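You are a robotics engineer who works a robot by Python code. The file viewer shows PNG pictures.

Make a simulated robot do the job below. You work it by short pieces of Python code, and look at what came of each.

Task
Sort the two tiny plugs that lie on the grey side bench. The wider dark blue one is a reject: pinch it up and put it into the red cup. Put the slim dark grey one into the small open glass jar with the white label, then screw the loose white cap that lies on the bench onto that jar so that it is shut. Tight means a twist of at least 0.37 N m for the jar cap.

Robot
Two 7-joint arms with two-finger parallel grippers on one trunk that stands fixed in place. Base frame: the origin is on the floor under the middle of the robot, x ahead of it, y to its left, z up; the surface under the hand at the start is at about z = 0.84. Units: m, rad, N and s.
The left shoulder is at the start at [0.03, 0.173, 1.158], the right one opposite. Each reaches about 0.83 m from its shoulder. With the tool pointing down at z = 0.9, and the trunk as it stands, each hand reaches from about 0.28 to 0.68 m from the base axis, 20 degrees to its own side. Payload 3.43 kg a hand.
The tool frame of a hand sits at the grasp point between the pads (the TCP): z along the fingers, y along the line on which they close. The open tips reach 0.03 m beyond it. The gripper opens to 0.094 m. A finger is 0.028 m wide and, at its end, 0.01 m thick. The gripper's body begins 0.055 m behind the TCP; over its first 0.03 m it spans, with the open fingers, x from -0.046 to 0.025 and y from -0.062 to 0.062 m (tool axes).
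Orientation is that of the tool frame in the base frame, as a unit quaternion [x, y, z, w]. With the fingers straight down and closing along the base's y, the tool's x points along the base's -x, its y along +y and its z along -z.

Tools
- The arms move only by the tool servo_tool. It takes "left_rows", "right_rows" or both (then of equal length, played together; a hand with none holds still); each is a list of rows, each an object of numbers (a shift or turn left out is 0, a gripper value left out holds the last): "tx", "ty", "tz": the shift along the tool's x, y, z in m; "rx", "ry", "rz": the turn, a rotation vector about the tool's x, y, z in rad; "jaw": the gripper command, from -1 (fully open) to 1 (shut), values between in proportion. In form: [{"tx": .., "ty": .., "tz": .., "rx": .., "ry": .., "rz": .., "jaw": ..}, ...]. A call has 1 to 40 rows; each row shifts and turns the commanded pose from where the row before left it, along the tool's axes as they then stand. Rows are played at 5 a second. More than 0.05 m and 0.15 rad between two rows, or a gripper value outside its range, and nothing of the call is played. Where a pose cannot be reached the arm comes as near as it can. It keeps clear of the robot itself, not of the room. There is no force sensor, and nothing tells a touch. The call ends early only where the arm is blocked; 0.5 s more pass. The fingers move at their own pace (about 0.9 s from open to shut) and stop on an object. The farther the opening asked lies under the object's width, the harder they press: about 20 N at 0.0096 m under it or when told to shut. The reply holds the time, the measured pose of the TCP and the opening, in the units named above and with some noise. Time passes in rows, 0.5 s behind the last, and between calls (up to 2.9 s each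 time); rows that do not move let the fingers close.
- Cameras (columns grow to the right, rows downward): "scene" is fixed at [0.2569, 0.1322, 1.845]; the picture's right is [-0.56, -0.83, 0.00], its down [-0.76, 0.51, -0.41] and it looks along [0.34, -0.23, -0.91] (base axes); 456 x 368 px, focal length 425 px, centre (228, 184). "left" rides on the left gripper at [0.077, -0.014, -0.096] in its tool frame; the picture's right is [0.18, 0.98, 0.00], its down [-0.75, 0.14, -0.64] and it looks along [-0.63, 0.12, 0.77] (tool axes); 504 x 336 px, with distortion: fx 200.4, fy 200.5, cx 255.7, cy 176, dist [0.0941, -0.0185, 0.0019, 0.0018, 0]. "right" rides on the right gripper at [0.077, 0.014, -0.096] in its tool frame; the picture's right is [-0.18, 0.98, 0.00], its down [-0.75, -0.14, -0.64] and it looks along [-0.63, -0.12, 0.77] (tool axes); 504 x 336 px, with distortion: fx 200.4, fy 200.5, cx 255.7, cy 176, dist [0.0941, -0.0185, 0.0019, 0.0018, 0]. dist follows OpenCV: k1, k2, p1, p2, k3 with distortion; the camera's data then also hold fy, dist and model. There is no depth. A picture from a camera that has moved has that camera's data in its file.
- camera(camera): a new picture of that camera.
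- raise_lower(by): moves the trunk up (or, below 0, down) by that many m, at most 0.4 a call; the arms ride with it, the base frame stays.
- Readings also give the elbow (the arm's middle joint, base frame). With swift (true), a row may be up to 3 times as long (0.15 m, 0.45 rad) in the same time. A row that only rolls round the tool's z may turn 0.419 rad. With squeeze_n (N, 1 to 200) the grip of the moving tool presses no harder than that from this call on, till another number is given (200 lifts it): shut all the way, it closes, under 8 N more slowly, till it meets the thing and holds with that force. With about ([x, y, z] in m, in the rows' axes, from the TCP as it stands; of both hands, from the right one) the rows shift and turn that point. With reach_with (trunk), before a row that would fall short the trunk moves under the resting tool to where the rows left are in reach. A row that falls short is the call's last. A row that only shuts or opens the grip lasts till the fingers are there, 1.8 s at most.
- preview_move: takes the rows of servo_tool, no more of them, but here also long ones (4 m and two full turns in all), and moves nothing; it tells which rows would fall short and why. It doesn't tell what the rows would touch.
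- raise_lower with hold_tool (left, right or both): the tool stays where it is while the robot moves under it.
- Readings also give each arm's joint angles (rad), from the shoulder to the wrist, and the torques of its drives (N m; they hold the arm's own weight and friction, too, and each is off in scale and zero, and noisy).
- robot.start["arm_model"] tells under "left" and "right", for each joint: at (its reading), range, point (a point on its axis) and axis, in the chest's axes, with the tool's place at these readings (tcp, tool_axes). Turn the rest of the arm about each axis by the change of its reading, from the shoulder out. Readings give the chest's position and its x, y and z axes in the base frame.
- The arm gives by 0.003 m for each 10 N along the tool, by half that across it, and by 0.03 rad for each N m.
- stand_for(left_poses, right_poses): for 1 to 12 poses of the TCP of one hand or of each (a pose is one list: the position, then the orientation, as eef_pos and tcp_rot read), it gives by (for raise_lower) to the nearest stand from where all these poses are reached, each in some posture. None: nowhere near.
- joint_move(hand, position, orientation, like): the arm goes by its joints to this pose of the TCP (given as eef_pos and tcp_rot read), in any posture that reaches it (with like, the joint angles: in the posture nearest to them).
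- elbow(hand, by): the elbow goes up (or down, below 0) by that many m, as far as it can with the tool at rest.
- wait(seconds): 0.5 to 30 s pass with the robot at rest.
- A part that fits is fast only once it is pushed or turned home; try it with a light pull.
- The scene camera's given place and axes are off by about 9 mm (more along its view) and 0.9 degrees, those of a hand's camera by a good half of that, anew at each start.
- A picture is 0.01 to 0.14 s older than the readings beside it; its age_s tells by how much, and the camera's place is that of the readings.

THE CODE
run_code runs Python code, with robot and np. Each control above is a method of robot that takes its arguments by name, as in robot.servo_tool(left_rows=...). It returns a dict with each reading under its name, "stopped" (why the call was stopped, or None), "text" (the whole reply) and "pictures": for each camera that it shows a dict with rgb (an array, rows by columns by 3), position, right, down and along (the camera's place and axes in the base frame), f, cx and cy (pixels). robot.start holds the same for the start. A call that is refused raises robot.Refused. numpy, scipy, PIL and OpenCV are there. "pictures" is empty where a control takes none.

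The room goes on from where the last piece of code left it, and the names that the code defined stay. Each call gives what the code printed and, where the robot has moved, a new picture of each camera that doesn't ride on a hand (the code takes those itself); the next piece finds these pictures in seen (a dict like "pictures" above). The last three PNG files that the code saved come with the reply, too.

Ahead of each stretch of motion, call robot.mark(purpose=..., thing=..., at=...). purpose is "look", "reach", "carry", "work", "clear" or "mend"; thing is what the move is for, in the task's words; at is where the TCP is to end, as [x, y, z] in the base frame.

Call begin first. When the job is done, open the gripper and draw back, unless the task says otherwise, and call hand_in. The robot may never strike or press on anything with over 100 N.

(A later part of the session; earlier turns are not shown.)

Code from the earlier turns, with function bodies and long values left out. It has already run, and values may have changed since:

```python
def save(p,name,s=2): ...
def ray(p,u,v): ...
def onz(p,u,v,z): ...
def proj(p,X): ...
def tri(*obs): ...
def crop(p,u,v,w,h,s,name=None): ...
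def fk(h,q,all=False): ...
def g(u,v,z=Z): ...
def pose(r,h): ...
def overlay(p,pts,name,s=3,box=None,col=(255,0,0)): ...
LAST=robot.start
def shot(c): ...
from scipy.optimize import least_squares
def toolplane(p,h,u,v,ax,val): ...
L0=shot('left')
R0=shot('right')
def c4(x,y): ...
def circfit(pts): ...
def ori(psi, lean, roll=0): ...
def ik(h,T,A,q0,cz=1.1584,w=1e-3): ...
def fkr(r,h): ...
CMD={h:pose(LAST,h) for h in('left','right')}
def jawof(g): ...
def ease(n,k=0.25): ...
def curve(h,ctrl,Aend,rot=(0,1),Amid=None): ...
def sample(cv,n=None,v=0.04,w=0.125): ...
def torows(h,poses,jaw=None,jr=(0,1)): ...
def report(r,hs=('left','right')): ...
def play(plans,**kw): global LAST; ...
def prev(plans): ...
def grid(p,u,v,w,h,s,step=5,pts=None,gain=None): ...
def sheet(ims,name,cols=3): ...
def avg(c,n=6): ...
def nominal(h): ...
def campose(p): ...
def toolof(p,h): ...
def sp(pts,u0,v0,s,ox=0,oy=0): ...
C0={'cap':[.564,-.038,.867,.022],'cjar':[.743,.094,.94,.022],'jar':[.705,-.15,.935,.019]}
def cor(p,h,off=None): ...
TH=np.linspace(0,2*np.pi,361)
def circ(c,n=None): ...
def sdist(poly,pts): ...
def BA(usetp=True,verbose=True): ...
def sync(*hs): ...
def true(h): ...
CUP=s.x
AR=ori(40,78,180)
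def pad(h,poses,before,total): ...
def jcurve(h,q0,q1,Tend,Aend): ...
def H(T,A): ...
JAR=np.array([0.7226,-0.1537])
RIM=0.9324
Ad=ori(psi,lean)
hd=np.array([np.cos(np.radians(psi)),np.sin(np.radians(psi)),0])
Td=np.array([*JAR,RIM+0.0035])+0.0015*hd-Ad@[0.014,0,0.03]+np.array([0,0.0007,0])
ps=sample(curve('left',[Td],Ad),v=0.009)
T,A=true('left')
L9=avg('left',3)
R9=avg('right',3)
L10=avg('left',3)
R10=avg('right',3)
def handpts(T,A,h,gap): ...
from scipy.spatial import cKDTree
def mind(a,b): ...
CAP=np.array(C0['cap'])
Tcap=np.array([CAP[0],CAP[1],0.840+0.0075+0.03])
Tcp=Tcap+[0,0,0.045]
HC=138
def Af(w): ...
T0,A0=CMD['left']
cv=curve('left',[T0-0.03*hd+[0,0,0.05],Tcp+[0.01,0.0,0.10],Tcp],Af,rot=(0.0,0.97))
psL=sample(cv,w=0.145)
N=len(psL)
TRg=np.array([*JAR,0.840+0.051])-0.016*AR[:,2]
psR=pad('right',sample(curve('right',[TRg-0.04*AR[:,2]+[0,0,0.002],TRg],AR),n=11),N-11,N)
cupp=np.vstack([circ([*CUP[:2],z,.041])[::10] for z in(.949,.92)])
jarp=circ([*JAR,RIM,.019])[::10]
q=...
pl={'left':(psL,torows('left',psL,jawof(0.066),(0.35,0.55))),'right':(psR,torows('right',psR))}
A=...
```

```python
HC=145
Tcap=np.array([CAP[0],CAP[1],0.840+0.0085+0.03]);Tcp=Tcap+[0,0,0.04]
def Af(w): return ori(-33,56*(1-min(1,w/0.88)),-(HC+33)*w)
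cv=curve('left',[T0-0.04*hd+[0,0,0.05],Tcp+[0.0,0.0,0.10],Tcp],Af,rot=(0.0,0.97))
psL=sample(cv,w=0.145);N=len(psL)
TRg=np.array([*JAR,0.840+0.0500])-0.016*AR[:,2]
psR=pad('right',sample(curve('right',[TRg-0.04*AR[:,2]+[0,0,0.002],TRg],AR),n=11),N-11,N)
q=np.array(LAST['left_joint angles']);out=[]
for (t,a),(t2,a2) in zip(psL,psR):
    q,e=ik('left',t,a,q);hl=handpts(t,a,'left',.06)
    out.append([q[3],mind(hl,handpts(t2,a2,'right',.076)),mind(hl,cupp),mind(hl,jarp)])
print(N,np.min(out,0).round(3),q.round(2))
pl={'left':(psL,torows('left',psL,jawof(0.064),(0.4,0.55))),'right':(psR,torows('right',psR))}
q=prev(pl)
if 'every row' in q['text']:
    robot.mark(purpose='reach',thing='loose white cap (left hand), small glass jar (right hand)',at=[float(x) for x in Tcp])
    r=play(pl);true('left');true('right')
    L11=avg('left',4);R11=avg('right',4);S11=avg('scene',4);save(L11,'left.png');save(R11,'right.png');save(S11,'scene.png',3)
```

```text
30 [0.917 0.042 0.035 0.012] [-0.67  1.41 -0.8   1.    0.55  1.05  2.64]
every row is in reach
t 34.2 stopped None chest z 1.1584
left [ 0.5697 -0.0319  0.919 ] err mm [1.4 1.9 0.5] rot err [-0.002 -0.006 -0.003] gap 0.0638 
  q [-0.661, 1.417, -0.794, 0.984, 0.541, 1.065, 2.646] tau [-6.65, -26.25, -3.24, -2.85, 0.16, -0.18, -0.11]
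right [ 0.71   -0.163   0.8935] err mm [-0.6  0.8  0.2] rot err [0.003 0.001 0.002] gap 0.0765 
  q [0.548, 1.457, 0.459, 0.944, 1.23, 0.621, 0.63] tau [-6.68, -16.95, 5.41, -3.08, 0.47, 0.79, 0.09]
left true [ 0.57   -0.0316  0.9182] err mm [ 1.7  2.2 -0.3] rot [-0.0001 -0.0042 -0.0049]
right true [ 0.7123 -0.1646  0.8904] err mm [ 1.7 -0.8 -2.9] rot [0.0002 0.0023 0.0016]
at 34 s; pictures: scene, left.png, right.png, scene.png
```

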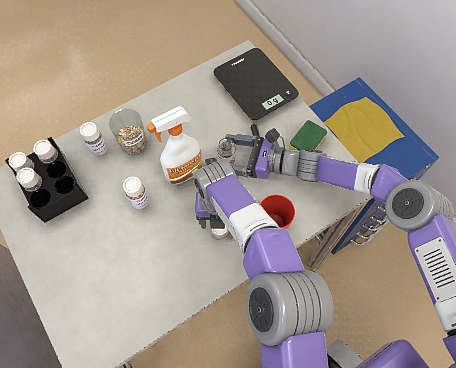

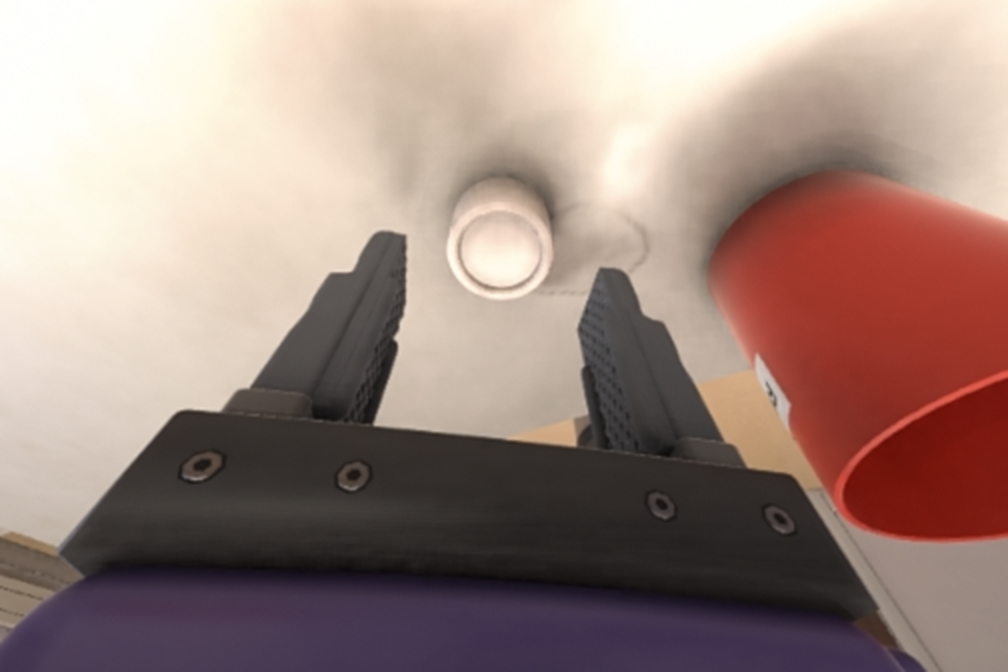

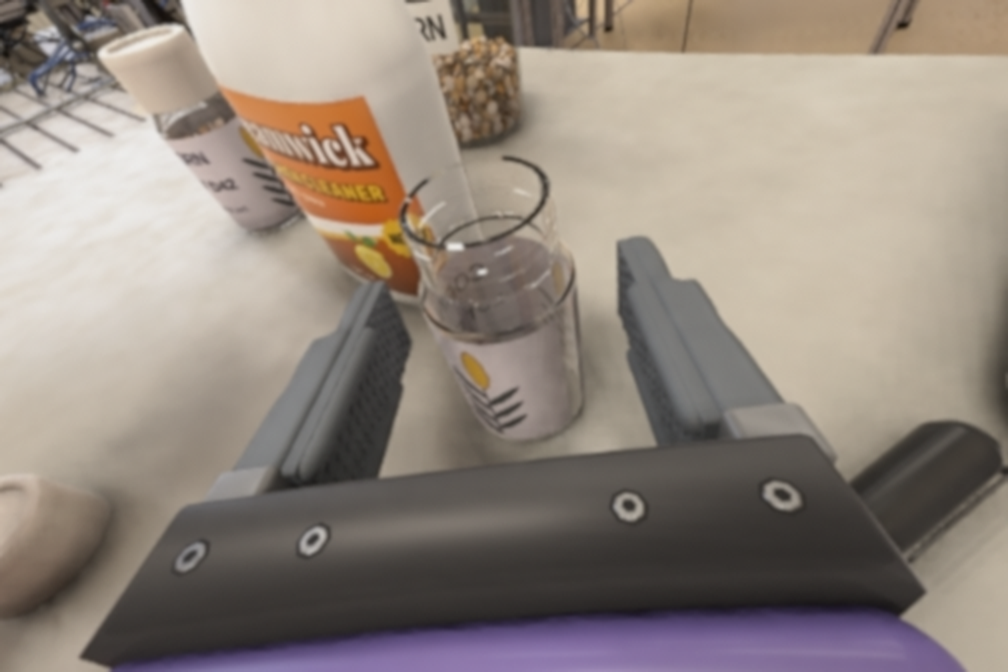

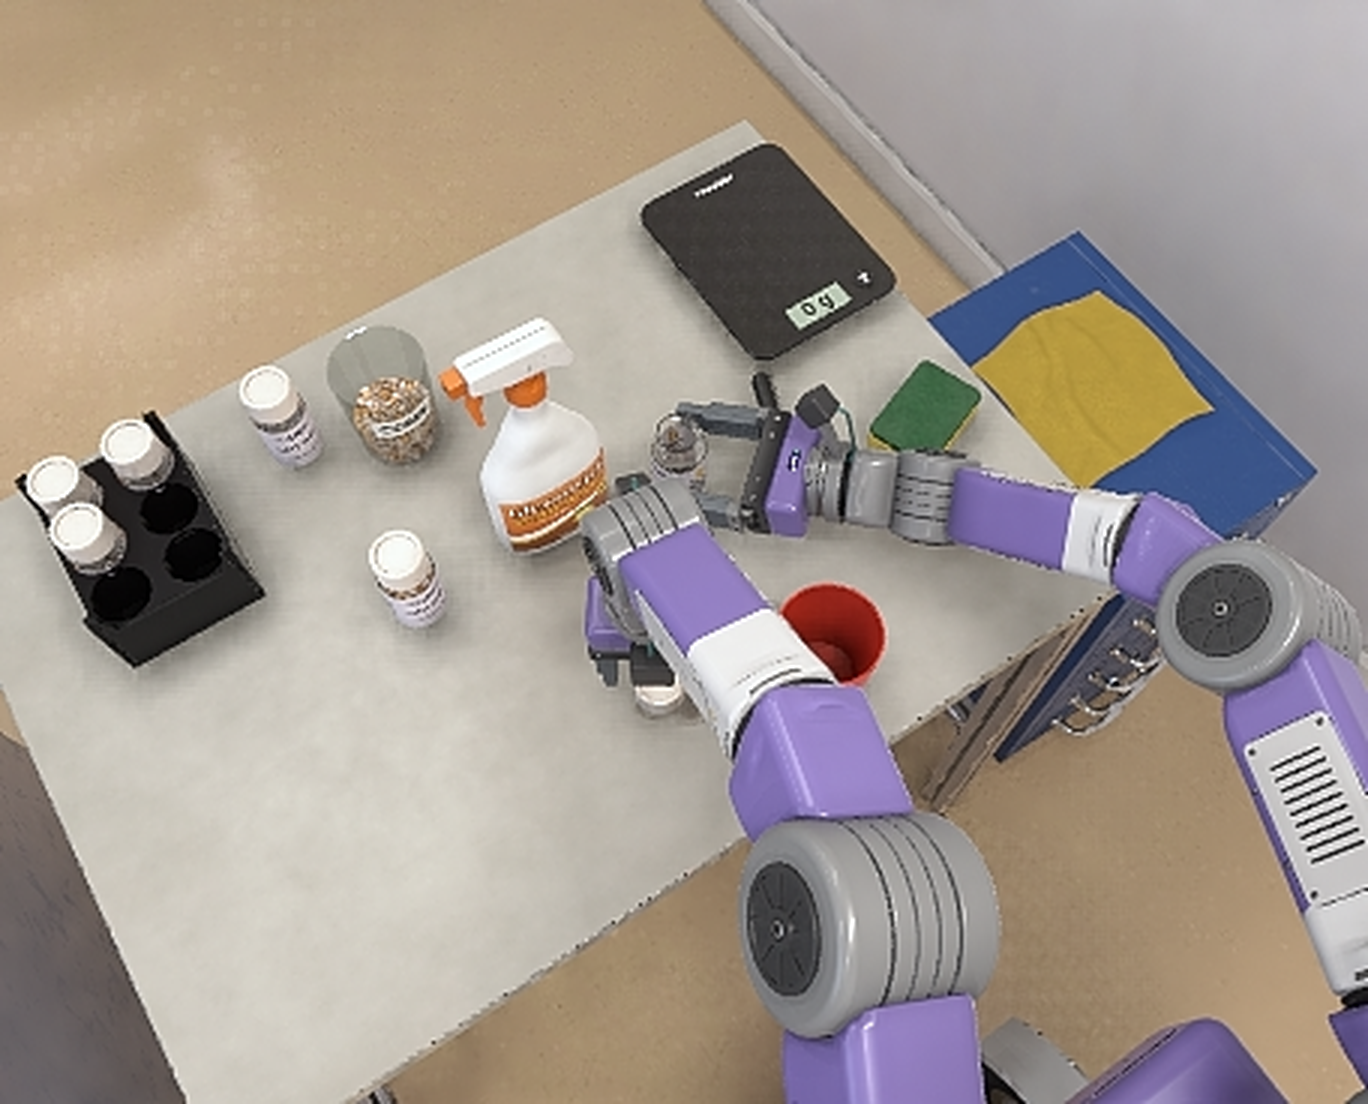

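```python
L11c=cor(L11,'left');R11c=cor(R11,'right')
sheet([grid(L11,250,118,80,80,10,10,proj(L11c,np.vstack([circ(CAP)[::12],circ([*CAP[:2],.84,.0215])[::12]]))),grid(R11,250,150,160,160,5,10,proj(R11c,np.vstack([circ([*JAR,RIM,.0181])[::12],circ([*JAR,.84,.022])[::12]]))),grid(S11,226,150,40,40,20)],'crops.png')
save(L11,'left.png',1)
```

```text
at 34 s; pictures: left.png
```

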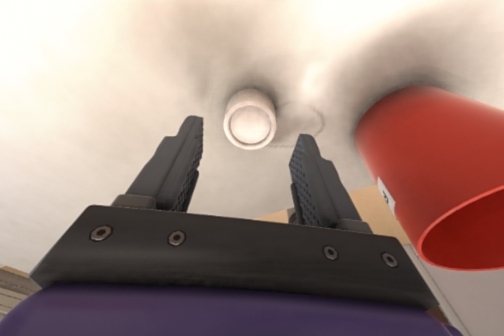

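View /workdir/runs/start0/crops.png

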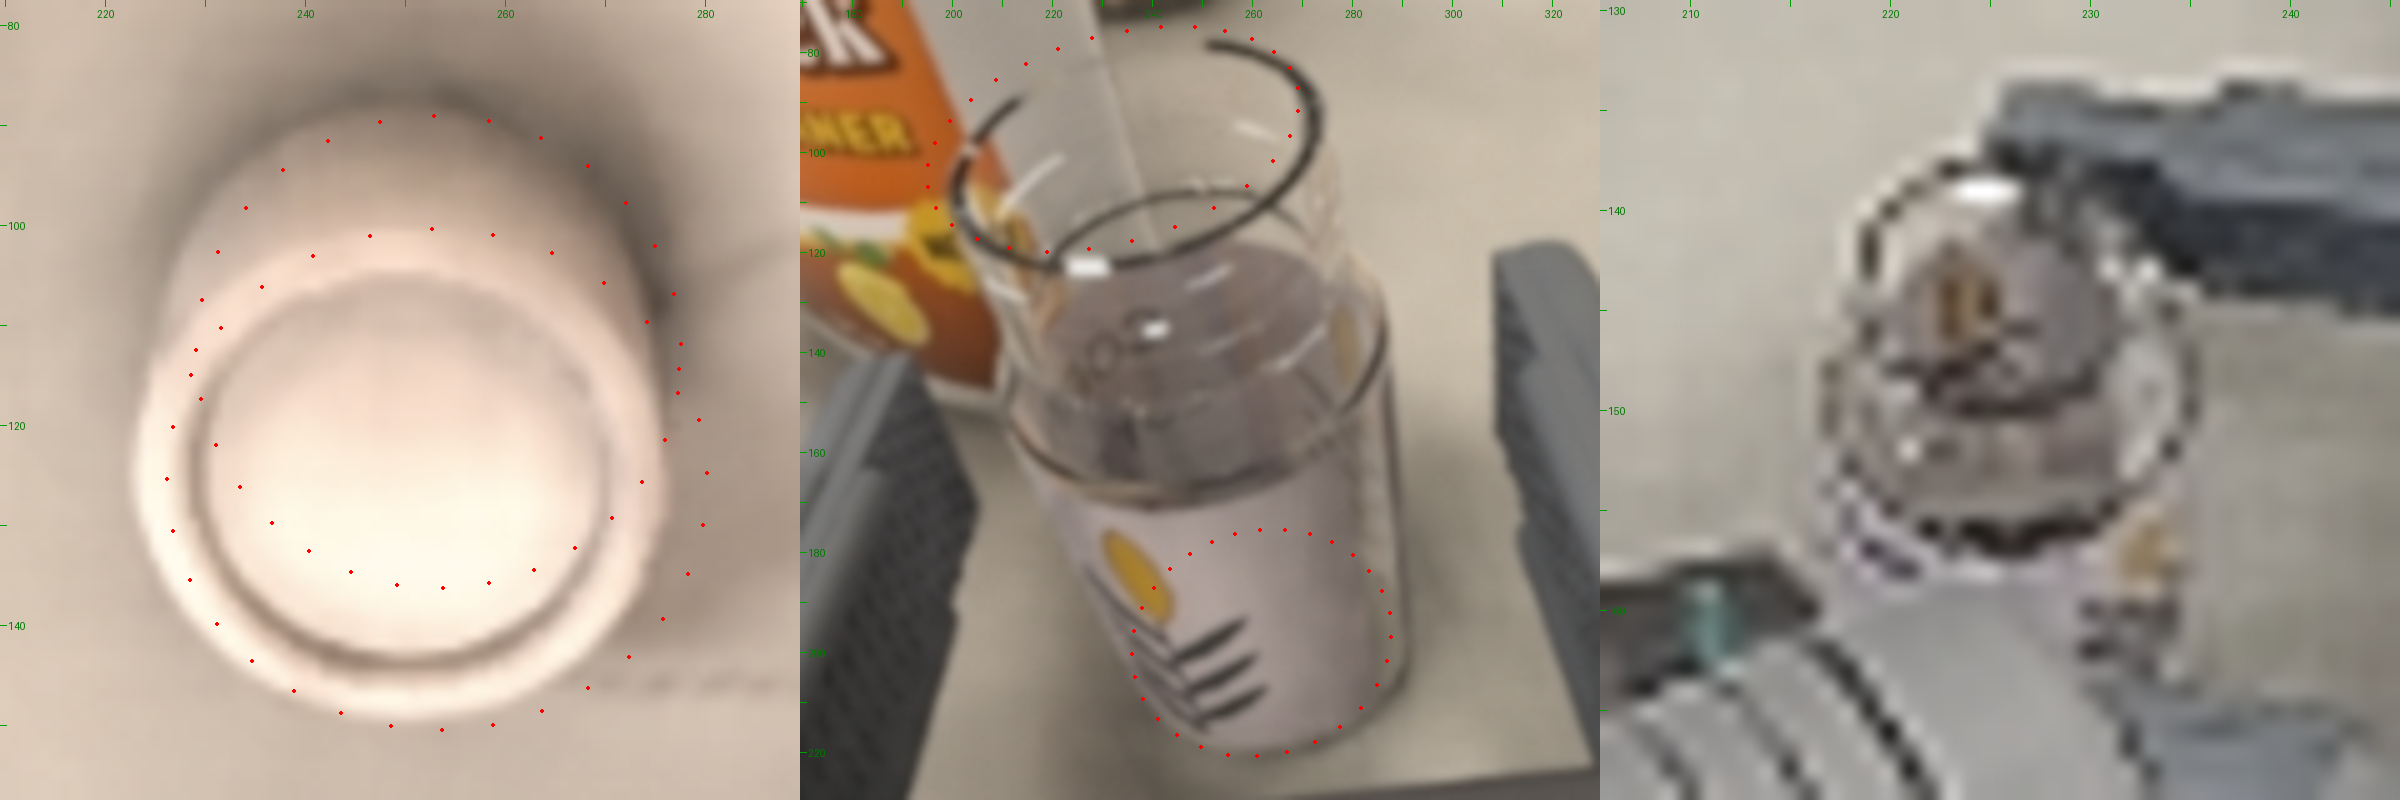

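```python
def camtool(h):
    m,Rm=nominal(h);p=dict(L0 if h=='left' else R0);p['position']=m;p['right'],p['down'],p['along']=Rm.T
    return cor(p,h)
def circ3(c,n,r):
    n=np.array(n,float);n/=np.linalg.norm(n);a=np.cross(n,[0,1,0]);a/=np.linalg.norm(a);b=np.cross(n,a)
    return np.array(c)+r*(np.cos(TH)[:,None]*a+np.sin(TH)[:,None]*b)
cl=camtool('left');cr=camtool('right');print(cl['position'],cr['position'])
capL11=sp([(135,480),(150,560),(215,655),(310,708),(405,721),(510,700),(610,630),(660,535),(667,470),(640,360),(560,268),(420,228),(290,250),(185,335)],210,78,10)
for rr in(.0215,.022):
    s=least_squares(lambda c:sdist(proj(cl,circ3(c,[0,0,1],rr)),capL11),[0,0,.054],x_scale=1e-3);print('cap in left tool',rr,(s.x*1e3).round(1),np.abs(s.fun).max().round(1))
rimR11=sp([(957,190),(972,145),(1020,98),(975,235),(1030,263),(1100,266),(1190,245),(1270,197),(1315,125),(1300,80),(1260,53),(1210,44)],170,70,5,800)
nR=AR.T@[0,0,1]
for rr in(.0178,.0181,.0184):
    s=least_squares(lambda c:sdist(proj(cr,circ3(c,nR,rr)),rimR11),[.04,0,.008],x_scale=1e-3);print('rim in right tool',rr,(s.x*1e3).round(1),np.abs(s.fun).max().round(1),'plan',(AR.T@([*JAR,RIM]-TRg)*1e3).round(1))
for p,h in[(L11,'left'),(R11,'right')]: print(h,'fk',fkr(p['r'],h)[0].round(4),'cmd',CMD[h][0].round(4))
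```

```text
[ 0.0740246  -0.00890617 -0.09420935] [ 0.07494182  0.01529743 -0.09264629]
cap in left tool 0.0215 [-1.   0.1 55.8] 0.7
cap in left tool 0.022 [-2.7  0.3 59.3] 0.7
rim in right tool 0.0178 [42.  -0.2  6.6] 0.4 plan [41.5 -0.   7.2]
rim in right tool 0.0181 [41.5 -0.4  8.3] 0.4 plan [41.5 -0.   7.2]
rim in right tool 0.0184 [40.9 -0.7  9.9] 0.4 plan [41.5 -0.   7.2]
left fk [ 0.5694 -0.0329  0.9188] cmd [ 0.5683 -0.0338  0.9185]
right fk [ 0.7102 -0.1639  0.8932] cmd [ 0.7106 -0.1638  0.8933]
at 34 s; pictures: none, as the robot has not moved
```

```python
Acap=CMD['left'][1]
psL=sample(curve('left',[Tcap],Acap),n=5);psR=[CMD['right']]*len(psL)
pl={'left':(psL,torows('left',psL,jawof(0.054))+[{'jaw':1.0}]),'right':(psR,torows('right',psR,jawof(0.03))+[{'jaw':1.0}])}
robot.mark(purpose='reach',thing='loose white cap (left hand), small glass jar (right hand)',at=[float(x) for x in Tcap])
r=play(pl)
L12=avg('left',4);R12=avg('right',4)
sheet([grid(L12,248,150,120,120,7,10),grid(R12,250,150,168,168,5,10)],'crops.png')
```

```text
t 36.3 stopped None chest z 1.1583
left [ 0.5698 -0.0331  0.8786] err mm [1.5 0.7 0.1] rot err [-0.002 -0.006 -0.003] gap 0.0426 
  q [-0.623, 1.492, -0.773, 0.944, 0.552, 1.018, 2.648] tau [-6.51, -25.85, -3.51, -2.87, 0.12, -0.13, -0.05]
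right [ 0.71   -0.1629  0.8934] err mm [-0.6  0.9  0.1] rot err [-0.     0.002  0.002] gap 0.0461 
  q [0.548, 1.457, 0.459, 0.944, 1.23, 0.621, 0.628] tau [-6.55, -17.45, 5.77, -3.22, 0.48, 0.84, 0.03]
at 36 s; pictures: scene, crops.png
```

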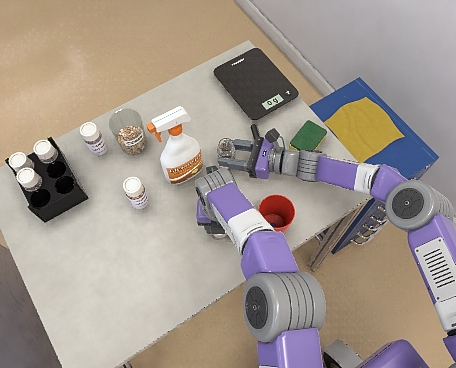

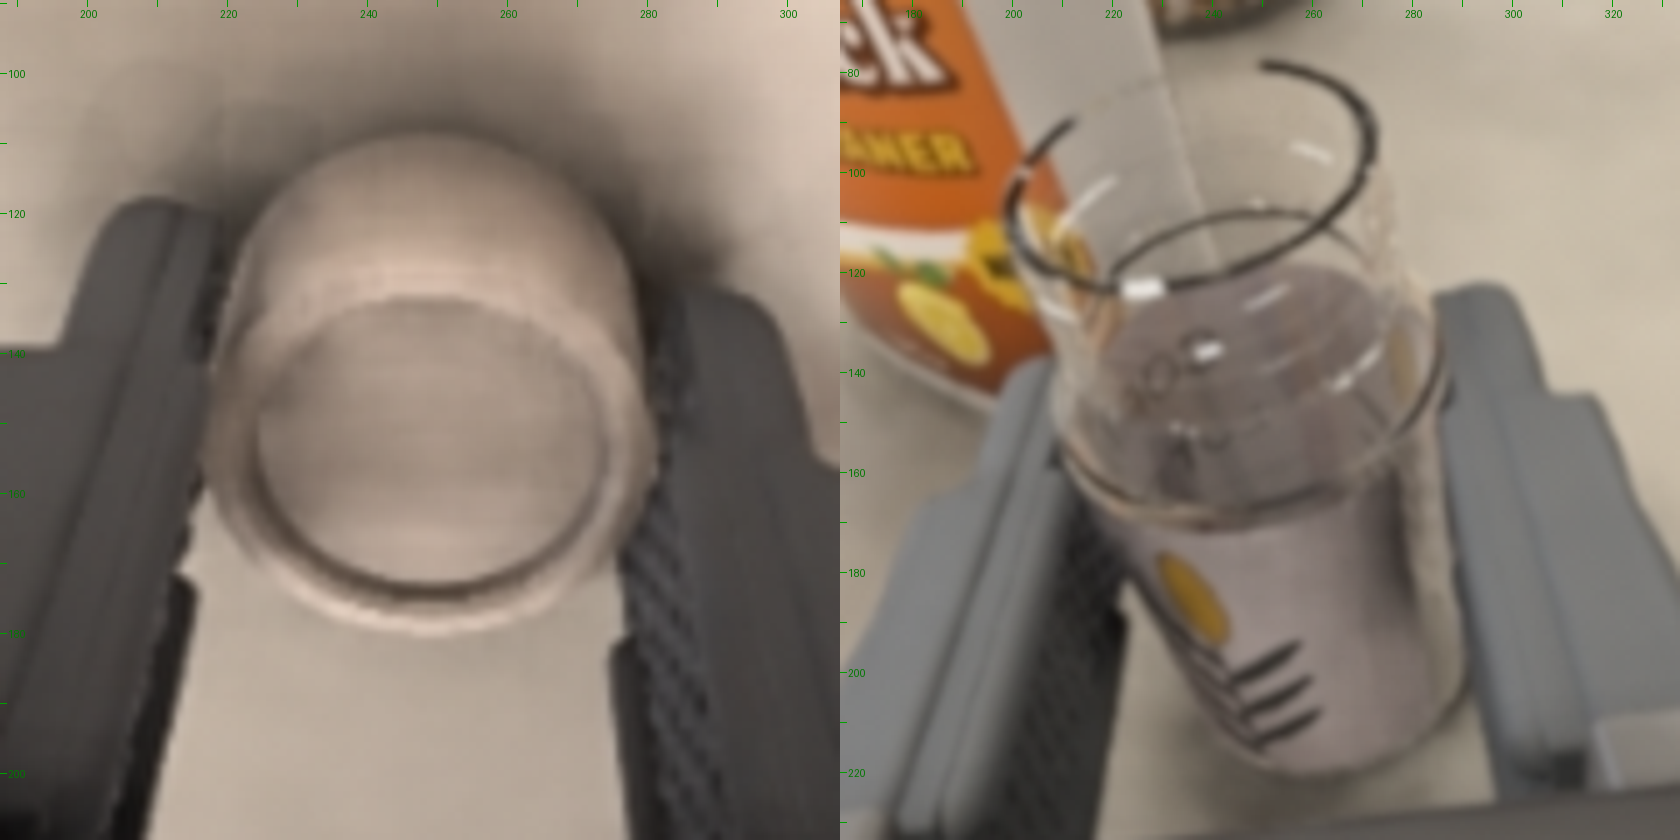

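```python
capL12=sp([(203,430),(212,500),(260,570),(340,620),(420,634),(520,618),(610,555),(652,480),(650,420),(600,325),(510,275),(420,262),(310,285),(235,340)],188,90,7)
botL12=sp([(255,215),(320,160),(420,130),(520,150),(600,215)],188,90,7)
for rr in(.0213,.0217):
    s=least_squares(lambda c:sdist(proj(cl,circ3(c,[0,0,1],rr)),capL12),[0,0,.014],x_scale=1e-3);c=s.x
    s2=least_squares(lambda z:sdist(proj(cl,circ3([c[0],c[1],z[0]],[0,0,1],rr)),botL12),[.038],x_scale=1e-3)
    print('cap in left tool',rr,(c*1e3).round(1),np.abs(s.fun).max().round(1),'bottom',s2.x,np.abs(s2.fun).max().round(1))
rimT=np.array([.0415,-.0003,.0074])
Wp=np.array([0.55,-0.04]);ZB=0.955;AW=ori(55,78,180)
RIMW=np.array([*Wp,ZB+0.0924]);TRw=RIMW-AW@rimT
TLw=RIMW+[0,0,0.0385+0.018]
T0=CMD['left'][0];psL=sample(curve('left',[T0+[0,0,0.08],TLw],Acap),v=0.032)
T0=CMD['right'][0];psR=sample(curve('right',[T0+[0,0,0.10],[0.64,-0.125,TRw[2]+0.008],TRw],AW,rot=(0.2,0.95)),v=0.026)
N=len(psR)+2;psL=pad('left',psL,0,N);psR=pad('right',psR,2,N)
def jarpts(T,A): return np.vstack([circ3(T+A@rimT-[0,0,d],[0,0,1],r)[::15] for d,r in[(0,.019),(.03,.023),(.06,.023),(.092,.023)]])
def cappts(T): return np.vstack([circ3(T-[0,0,d],[0,0,1],.0215)[::15] for d in(.014,.0385)])
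bott=np.array([[x,y,z] for x,y in[(.73,-.04),(.732,-.07),(.742,-.094),(.76,-.098),(.735,-.01)] for z in np.arange(.84,1.08,.02)])
for (t,a),(t2,a2) in zip(psL,psR):
    hl=np.vstack([handpts(t,a,'left',.043),cappts(t)]);hr=np.vstack([handpts(t2,a2,'right',.046),jarpts(t2,a2)])
    print(t.round(3),t2.round(3),'hands',round(mind(hl,hr),3),'cup',round(mind(hr,cupp),3),'bottle',round(mind(hr,bott),3))
pl={'left':(psL,torows('left',psL)),'right':(psR,torows('right',psR))}
q=prev({'left':(psL,pl['left'][1]+[{'tz':0.033},{'rz':2.7},{'rz':2.7}]),'right':(psR,pl['right'][1]+[{'tz':0}]*3)})
```

```text
cap in left tool 0.0213 [-1.9  0.2 16.2] 0.4 bottom [0.0441955] 1.0
cap in left tool 0.0217 [-3.3  0.4 18.3] 0.4 bottom [0.04679466] 1.0
[ 0.568 -0.034  0.887] [ 0.711 -0.164  0.893] hands 0.085 cup 0.062 bottle 0.037
[ 0.568 -0.034  0.906] [ 0.711 -0.164  0.893] hands 0.095 cup 0.062 bottle 0.037
[ 0.567 -0.034  0.934] [ 0.711 -0.164  0.899] hands 0.11 cup 0.062 bottle 0.037
[ 0.565 -0.035  0.963] [ 0.71  -0.163  0.911] hands 0.119 cup 0.062 bottle 0.037
[ 0.562 -0.036  0.991] [ 0.707 -0.162  0.93 ] hands 0.118 cup 0.058 bottle 0.038
[ 0.56  -0.037  1.02 ] [ 0.699 -0.157  0.953] hands 0.11 cup 0.05 bottle 0.038
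[ 0.557 -0.038  1.049] [ 0.686 -0.15   0.972] hands 0.099 cup 0.043 bottle 0.04
[ 0.553 -0.039  1.077] [ 0.67  -0.14   0.987] hands 0.087 cup 0.042 bottle 0.047
[ 0.551 -0.04   1.096] [ 0.651 -0.128  0.997] hands 0.073 cup 0.041 bottle 0.056
[ 0.55  -0.04   1.104] [ 0.631 -0.115  1.004] hands 0.059 cup 0.033 bottle 0.068
[ 0.55  -0.04   1.104] [ 0.611 -0.102  1.008] hands 0.045 cup 0.028 bottle 0.08
[ 0.55  -0.04   1.104] [ 0.591 -0.089  1.009] hands 0.028 cup 0.027 bottle 0.096
[ 0.55  -0.04   1.104] [ 0.572 -0.075  1.01 ] hands 0.017 cup 0.027 bottle 0.115
[ 0.55  -0.04   1.104] [ 0.556 -0.064  1.009] hands 0.017 cup 0.027 bottle 0.13
[ 0.55  -0.04   1.104] [ 0.546 -0.056  1.009] hands 0.018 cup 0.026 bottle 0.139
[ 0.55  -0.04   1.104] [ 0.541 -0.053  1.008] hands 0.018 cup 0.026 bottle 0.143
every row is in reach
at 36 s; pictures: scene
```

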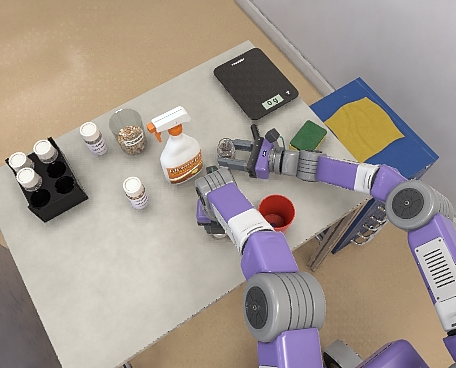

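```python
TLw=RIMW+[0,0,0.0385+0.022]
T0=CMD['left'][0];psL=sample(curve('left',[T0+[0,0,0.08],TLw],Acap),v=0.032);psL=pad('left',psL,0,N)
pl={'left':(psL,torows('left',psL)),'right':(psR,torows('right',psR))}
robot.mark(purpose='carry',thing='loose white cap and small glass jar',at=[float(x) for x in TLw])
r=play(pl)
for h in('left','right'): print(h,'fk err',((fkr(r,h)[0]-CMD[h][0])*1e3).round(1));true(h)
L13=avg('left',4);R13=avg('right',4);S13=avg('scene',4);save(L13,'left.png');save(R13,'right.png');save(S13,'scene.png',3)
```

```text
t 40.0 stopped None chest z 1.1576
left [ 0.5535 -0.0402  1.1079] err mm [ 3.5 -0.2  0. ] rot err [-0.002 -0.006 -0.003] gap 0.0426 
  q [-0.798, 1.154, -0.904, 0.922, 0.471, 1.417, 2.702] tau [-5.95, -23.26, -3.39, -3.43, 0.13, -0.12, -0.05]
right [ 0.5412 -0.0546  1.008 ] err mm [ 0.1 -1.4 -0.3] rot err [-0.    -0.004 -0.002] gap 0.0461 
  q [0.801, 1.075, 0.782, 1.927, 1.613, 0.37, 0.005] tau [-4.74, -13.69, 8.4, -0.6, 0.21, 1.36, 0.14]
left fk err [ 2.5 -0.1  0.3]
left true [ 0.5524 -0.039   1.1081] err mm [2.4 1.  0.2] rot [-0.0014 -0.0048 -0.0029]
right fk err [-0.1 -0.2  0.3]
right true [ 0.5425 -0.0537  1.0083] err mm [ 1.4 -0.5 -0.1] rot [-0.0016 -0.0029 -0.0019]
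at 40 s; pictures: scene, left.png, right.png, scene.png
```

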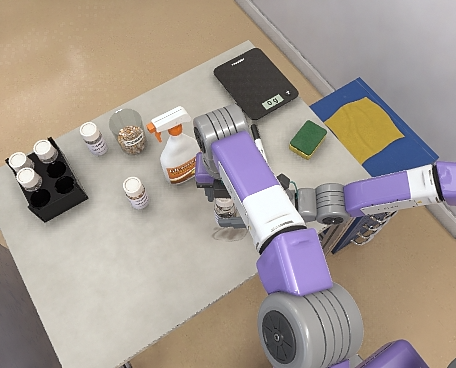

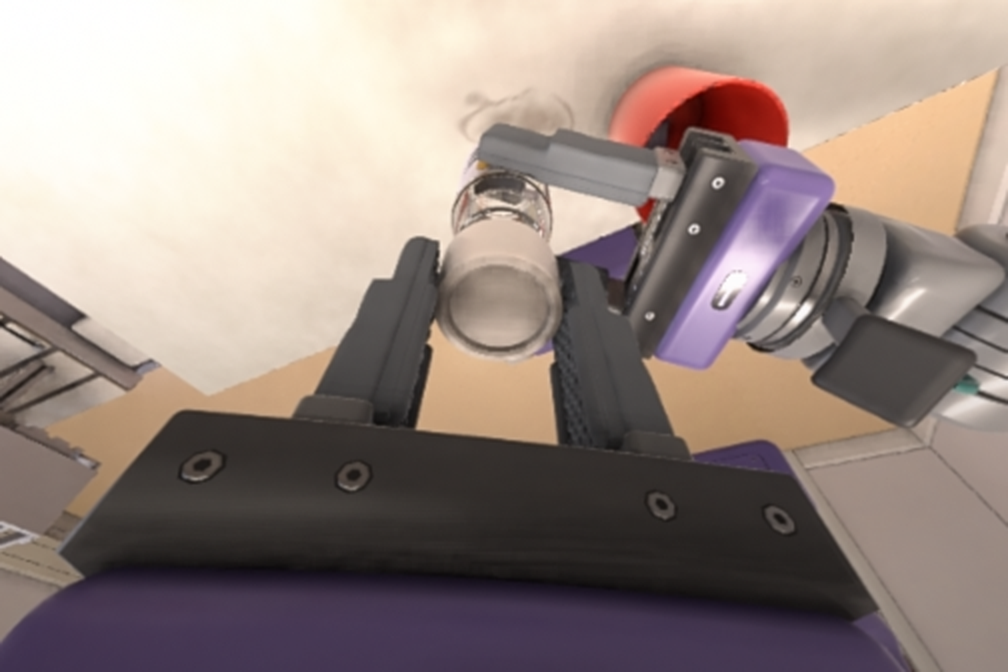

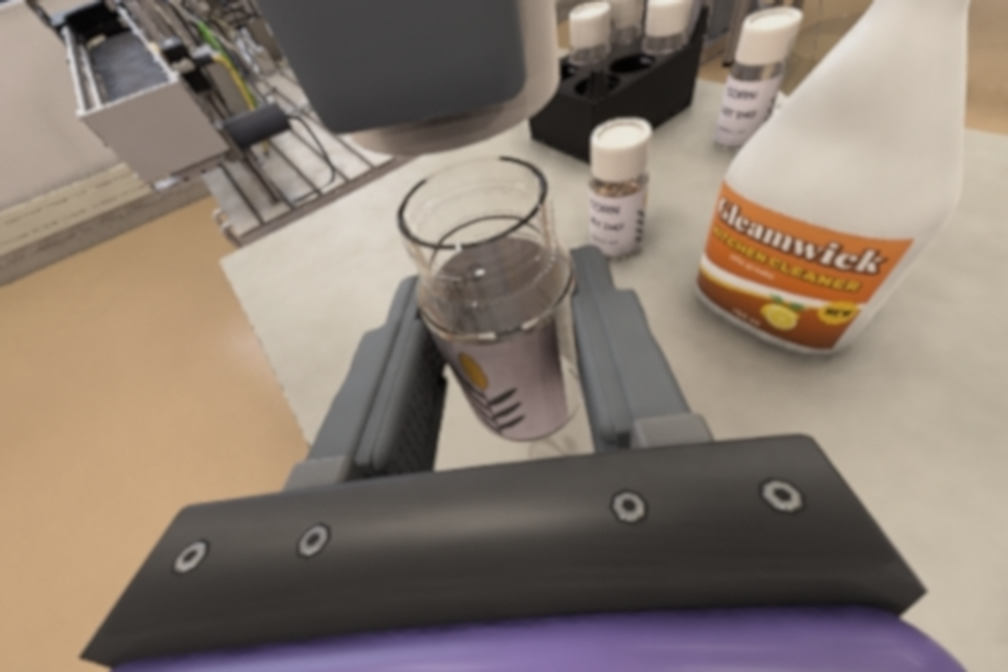

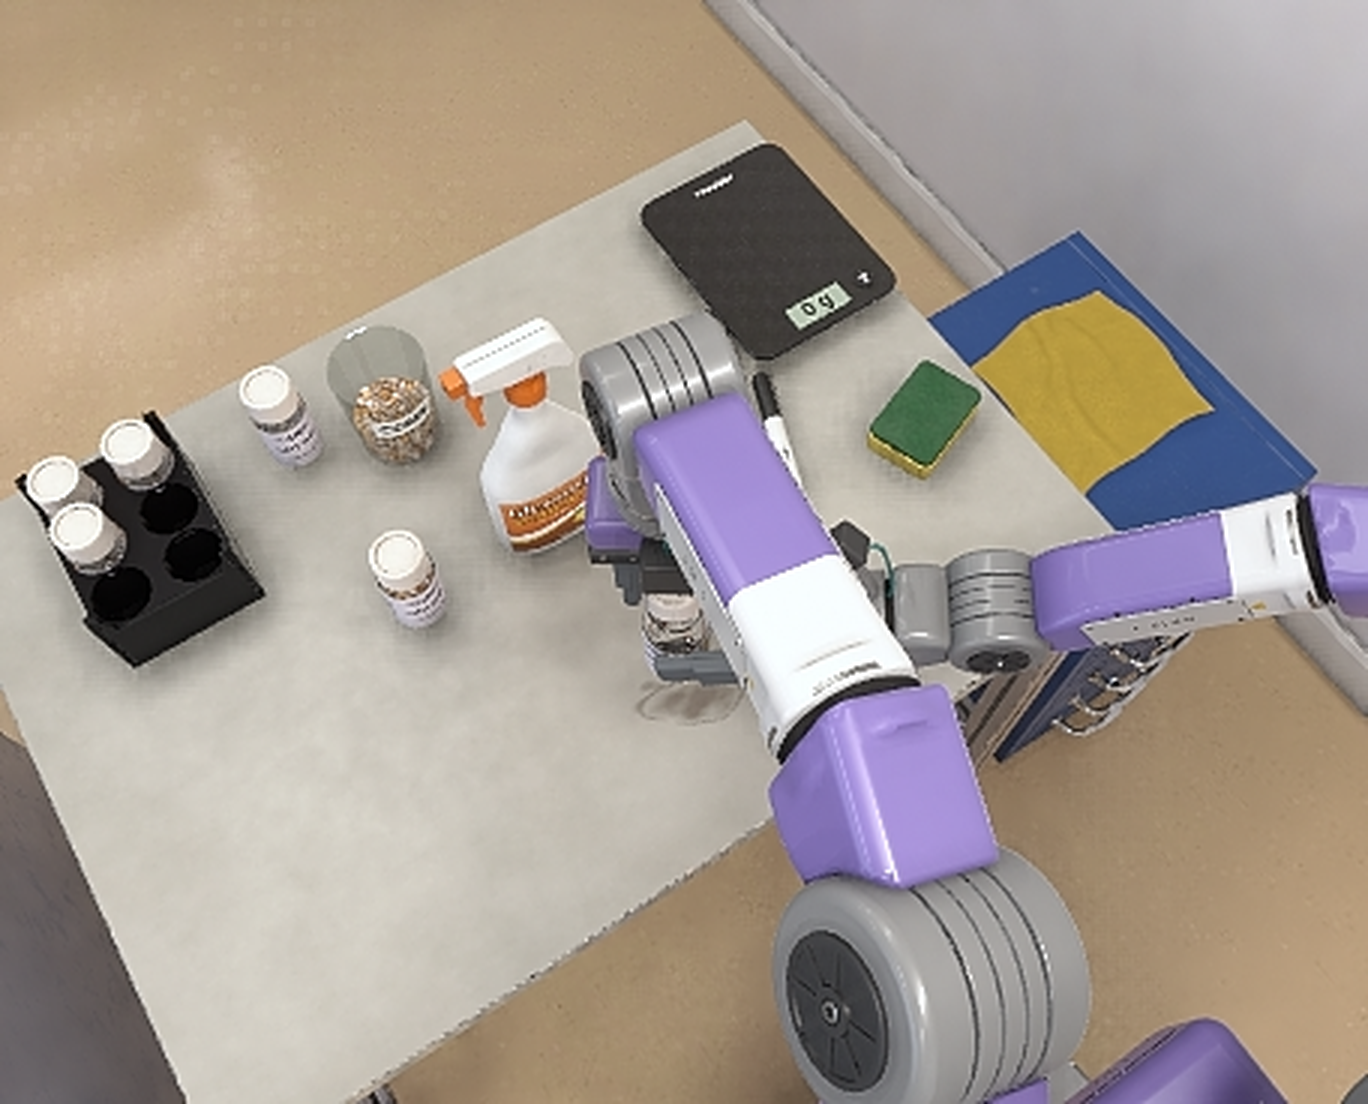

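```python
L13=avg('left',8);R13=avg('right',8)
sheet([grid(L13,252,100,80,90,11,10),grid(R13,228,65,130,130,7,10)],'crops.png')
print(LAST['text'])
```

```text
time: 40.0
left_eef_pos: [0.5535, -0.0402, 1.1079]
left_tcp_rot: [0.954, -0.299, -0.003, 0.0]
left_finger_gap: 0.0426
left_joint angles: [-0.798, 1.154, -0.904, 0.922, 0.471, 1.417, 2.702]
left_joint torques: [-5.95, -23.26, -3.39, -3.43, 0.13, -0.12, -0.05]
left_elbow: [0.2629, 0.0252, 1.3293]
right_eef_pos: [0.5412, -0.0546, 1.008]
right_tcp_rot: [0.69, 0.36, 0.557, -0.289]
right_finger_gap: 0.0461
right_joint angles: [0.801, 1.075, 0.782, 1.927, 1.613, 0.37, 0.005]
right_joint torques: [-4.74, -13.69, 8.4, -0.6, 0.21, 1.36, 0.14]
right_elbow: [0.2534, -0.4037, 1.2164]
left joints allow a turn about the tool's z of: [6.283, -0.349]
right joints allow a turn about the tool's z of: [2.967, -2.967]
trunk travel left (down, up): [-0.275, 0.135]
chest position: [-0.0002, 0.0003, 1.1576]
chest axes: [[1.0, 0.0, -0.0001], [0.0, 1.0, -0.0001], [0.0001, 0.0001, 1.0]]
at 40 s; pictures: crops.png
```

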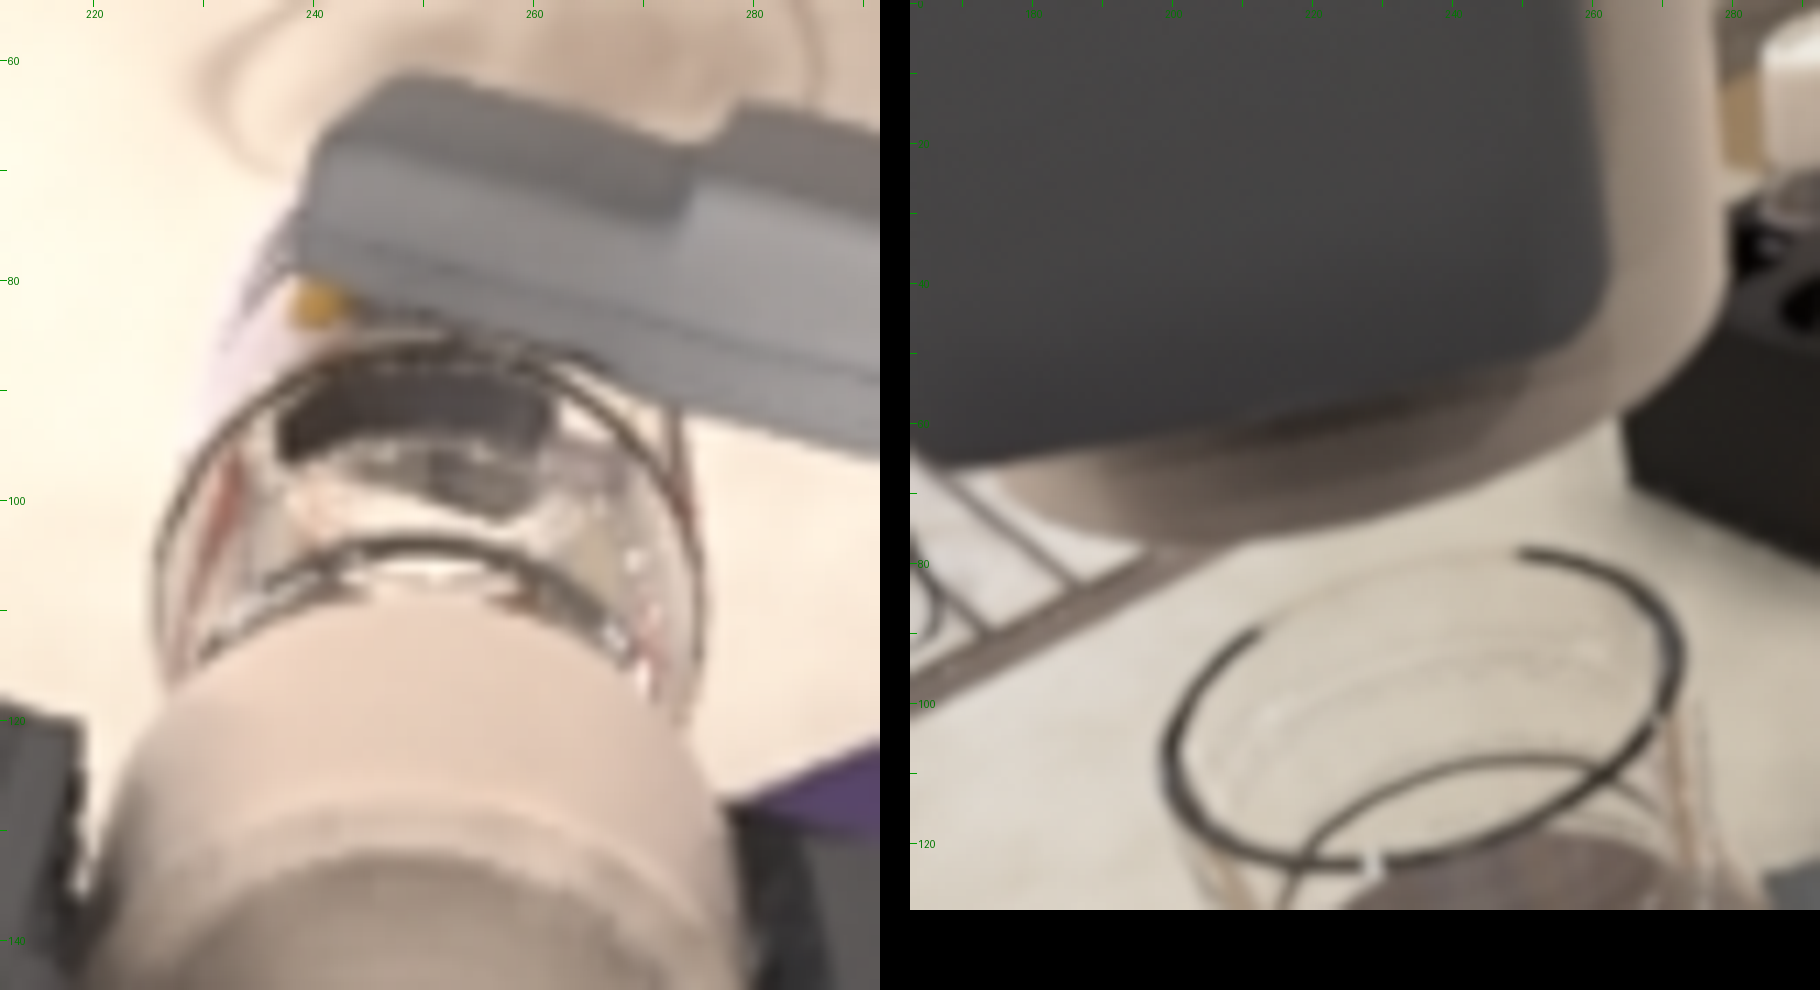

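View /workdir/runs/start0/crops.png

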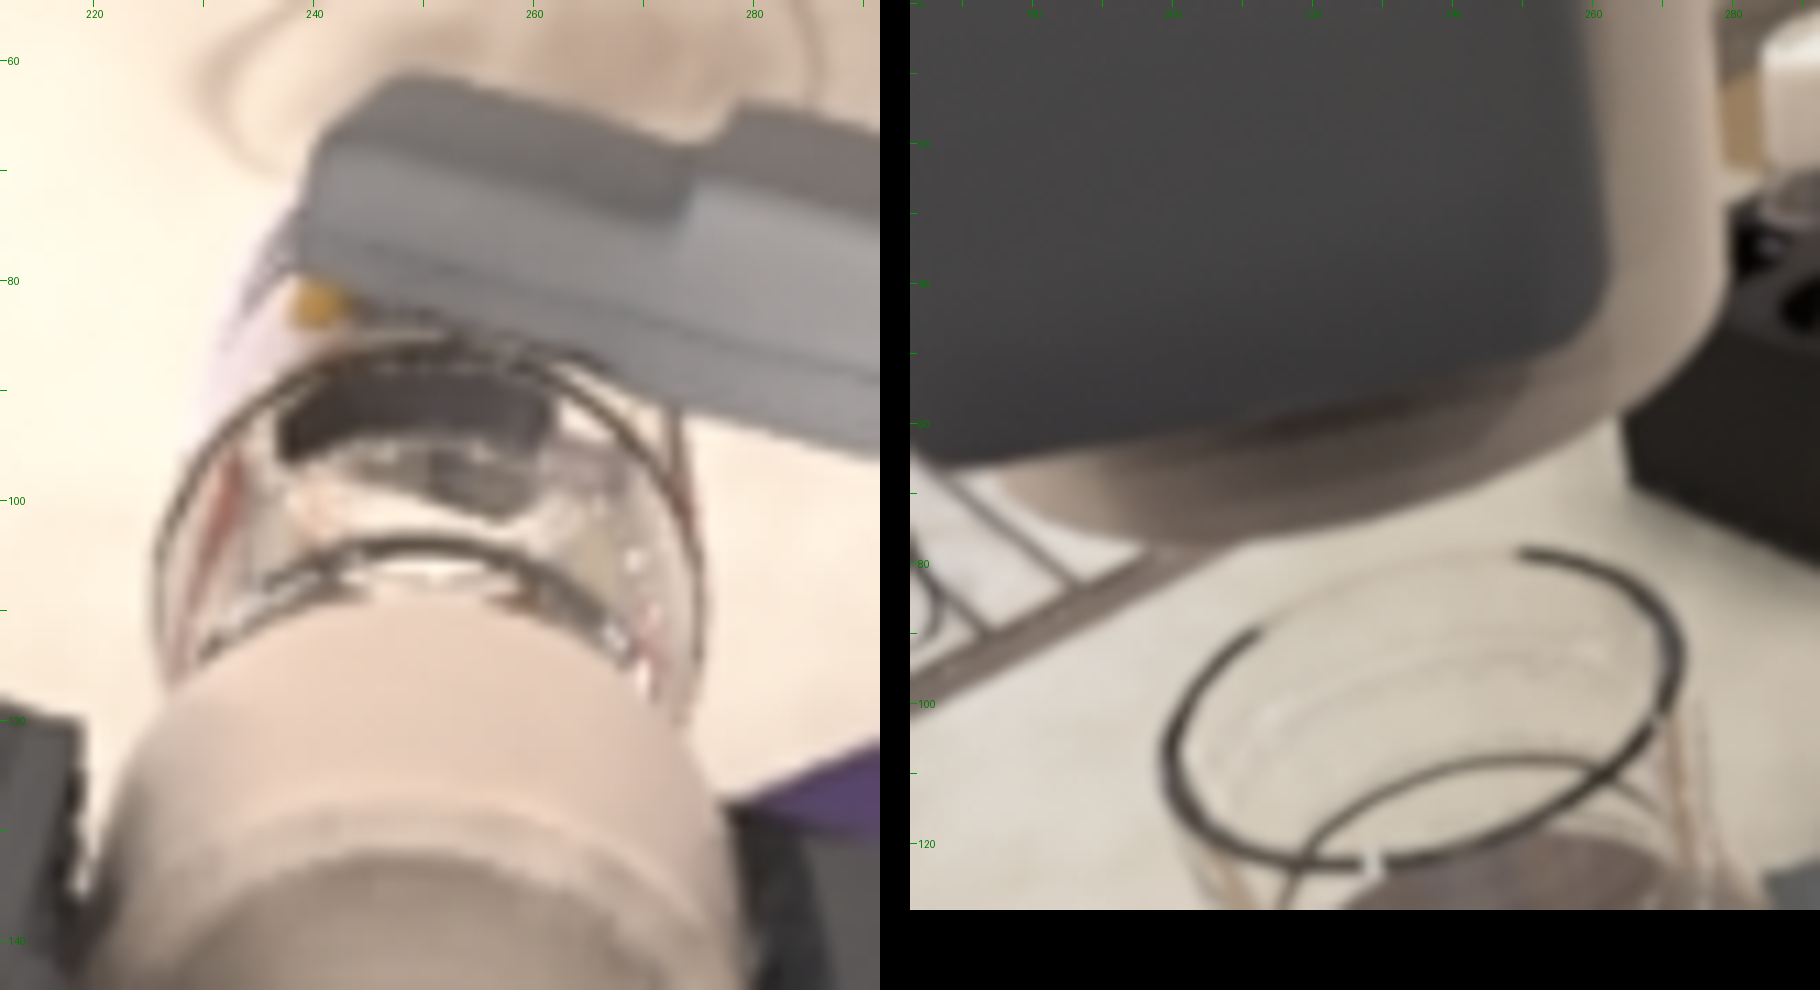

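```python
capR=sp([(995,470),(1030,510),(1110,537),(1200,546),(1330,531),(1470,490),(1600,425),(1690,355),(1722,310)],163,0,7,910)
rimR=sp([(1168,755),(1190,695),(1255,632),(1190,820),(1260,858),(1340,866),(1470,843),(1600,778),(1672,690),(1665,620),(1600,570),(1525,551),(1400,565)],163,0,7,910)
rimL=sp([(200,660),(270,590),(350,555),(430,543),(520,560),(590,605),(640,665)],212,55,11)
botL=sp([(130,740),(190,675),(270,622),(350,597),(430,592),(520,605),(600,650),(670,715)],212,55,11)
TLm,ALm=pose(LAST,'left');TRm,ARm=pose(LAST,'right')
ALm=toolof(L13,'left')[1];ARm=toolof(R13,'right')[1]
def model(x):
    d=x[:3];cb=np.array([x[3],0.0002,x[4]]);rt=x[5:8];rc=x[8];rj=x[9]
    capinR=rt+ARm.T@d; riminL=cb-ALm.T@d
    nLinR=ARm.T@ALm[:,2];nRinL=ALm.T@ARm@nR
    return [sdist(proj(cr,circ3(capinR,nLinR,rc)),capR)/.5,sdist(proj(cr,circ3(rt,nR,rj)),rimR)/.5,sdist(proj(cl,circ3(riminL,nRinL,rj)),rimL)/.5,sdist(proj(cl,circ3(cb,[0,0,1],rc)),botL)/.5,
      [(rc-.0214)/.0003,(rj-.0180)/.0003,(x[4]-.039)/.002,(x[3]+.0005)/.0015]]
s=least_squares(lambda x:np.concatenate(model(x)),[0,0,.022,0,.039,*rimT,.0214,.018],x_scale=1e-3)
sd=np.sqrt(np.diag(np.linalg.inv(s.jac.T@s.jac)))
print((s.x*1e3).round(1),(sd*1e3).round(1),[np.abs(m).max().round(1) for m in model(s.x)])
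X=s.x;cb=np.array([X[3],.0002,X[4]])
for nm,(a,b) in dict(read=(pose(LAST,'left'),pose(LAST,'right')),cam=(toolof(L13,'left'),toolof(R13,'right')),fk=(fkr(LAST,'left'),fkr(LAST,'right')),cmd=(CMD['left'],CMD['right'])).items():
    print(nm,((a[0]+a[1]@cb-b[0]-b[1]@X[5:8])*1e3).round(1))
print('axes',ALm[:,2].round(4),(ARm@nR).round(4))
sheet([grid(L13,252,120,90,130,7,10,np.vstack([proj(cl,circ3(cb,[0,0,1],X[8])[::10]),proj(cl,circ3(cb-ALm.T@X[:3],[0,0,1],X[9])[::10])])),grid(R13,228,65,130,130,7,10,np.vstack([proj(cr,circ3(X[5:8]+ARm.T@X[:3],nR,X[8])[::10]),proj(cr,circ3(X[5:8],nR,X[9])[::10])]))],'crops.png')
```

```text
[ 1.6 -0.9 21.6 -0.3 39.  41.6 -0.9  7.9 21.5 18.2] [0.1 0.2 0.2 0.6 1.5 0.3 0.2 1.  0.2 0.2] [np.float64(0.9), np.float64(0.8), np.float64(1.2), np.float64(1.0), np.float64(0.7)]
read [ 3.1  0.3 22. ]
cam [ 0.7  0.6 21.9]
fk [ 2.2 -0.7 21.6]
cmd [-0.1 -0.8 21.6]
axes [-0.0047  0.0016 -1.    ] [-1.0e-04  3.6e-03  1.0e+00]
at 40 s; pictures: crops.png
```

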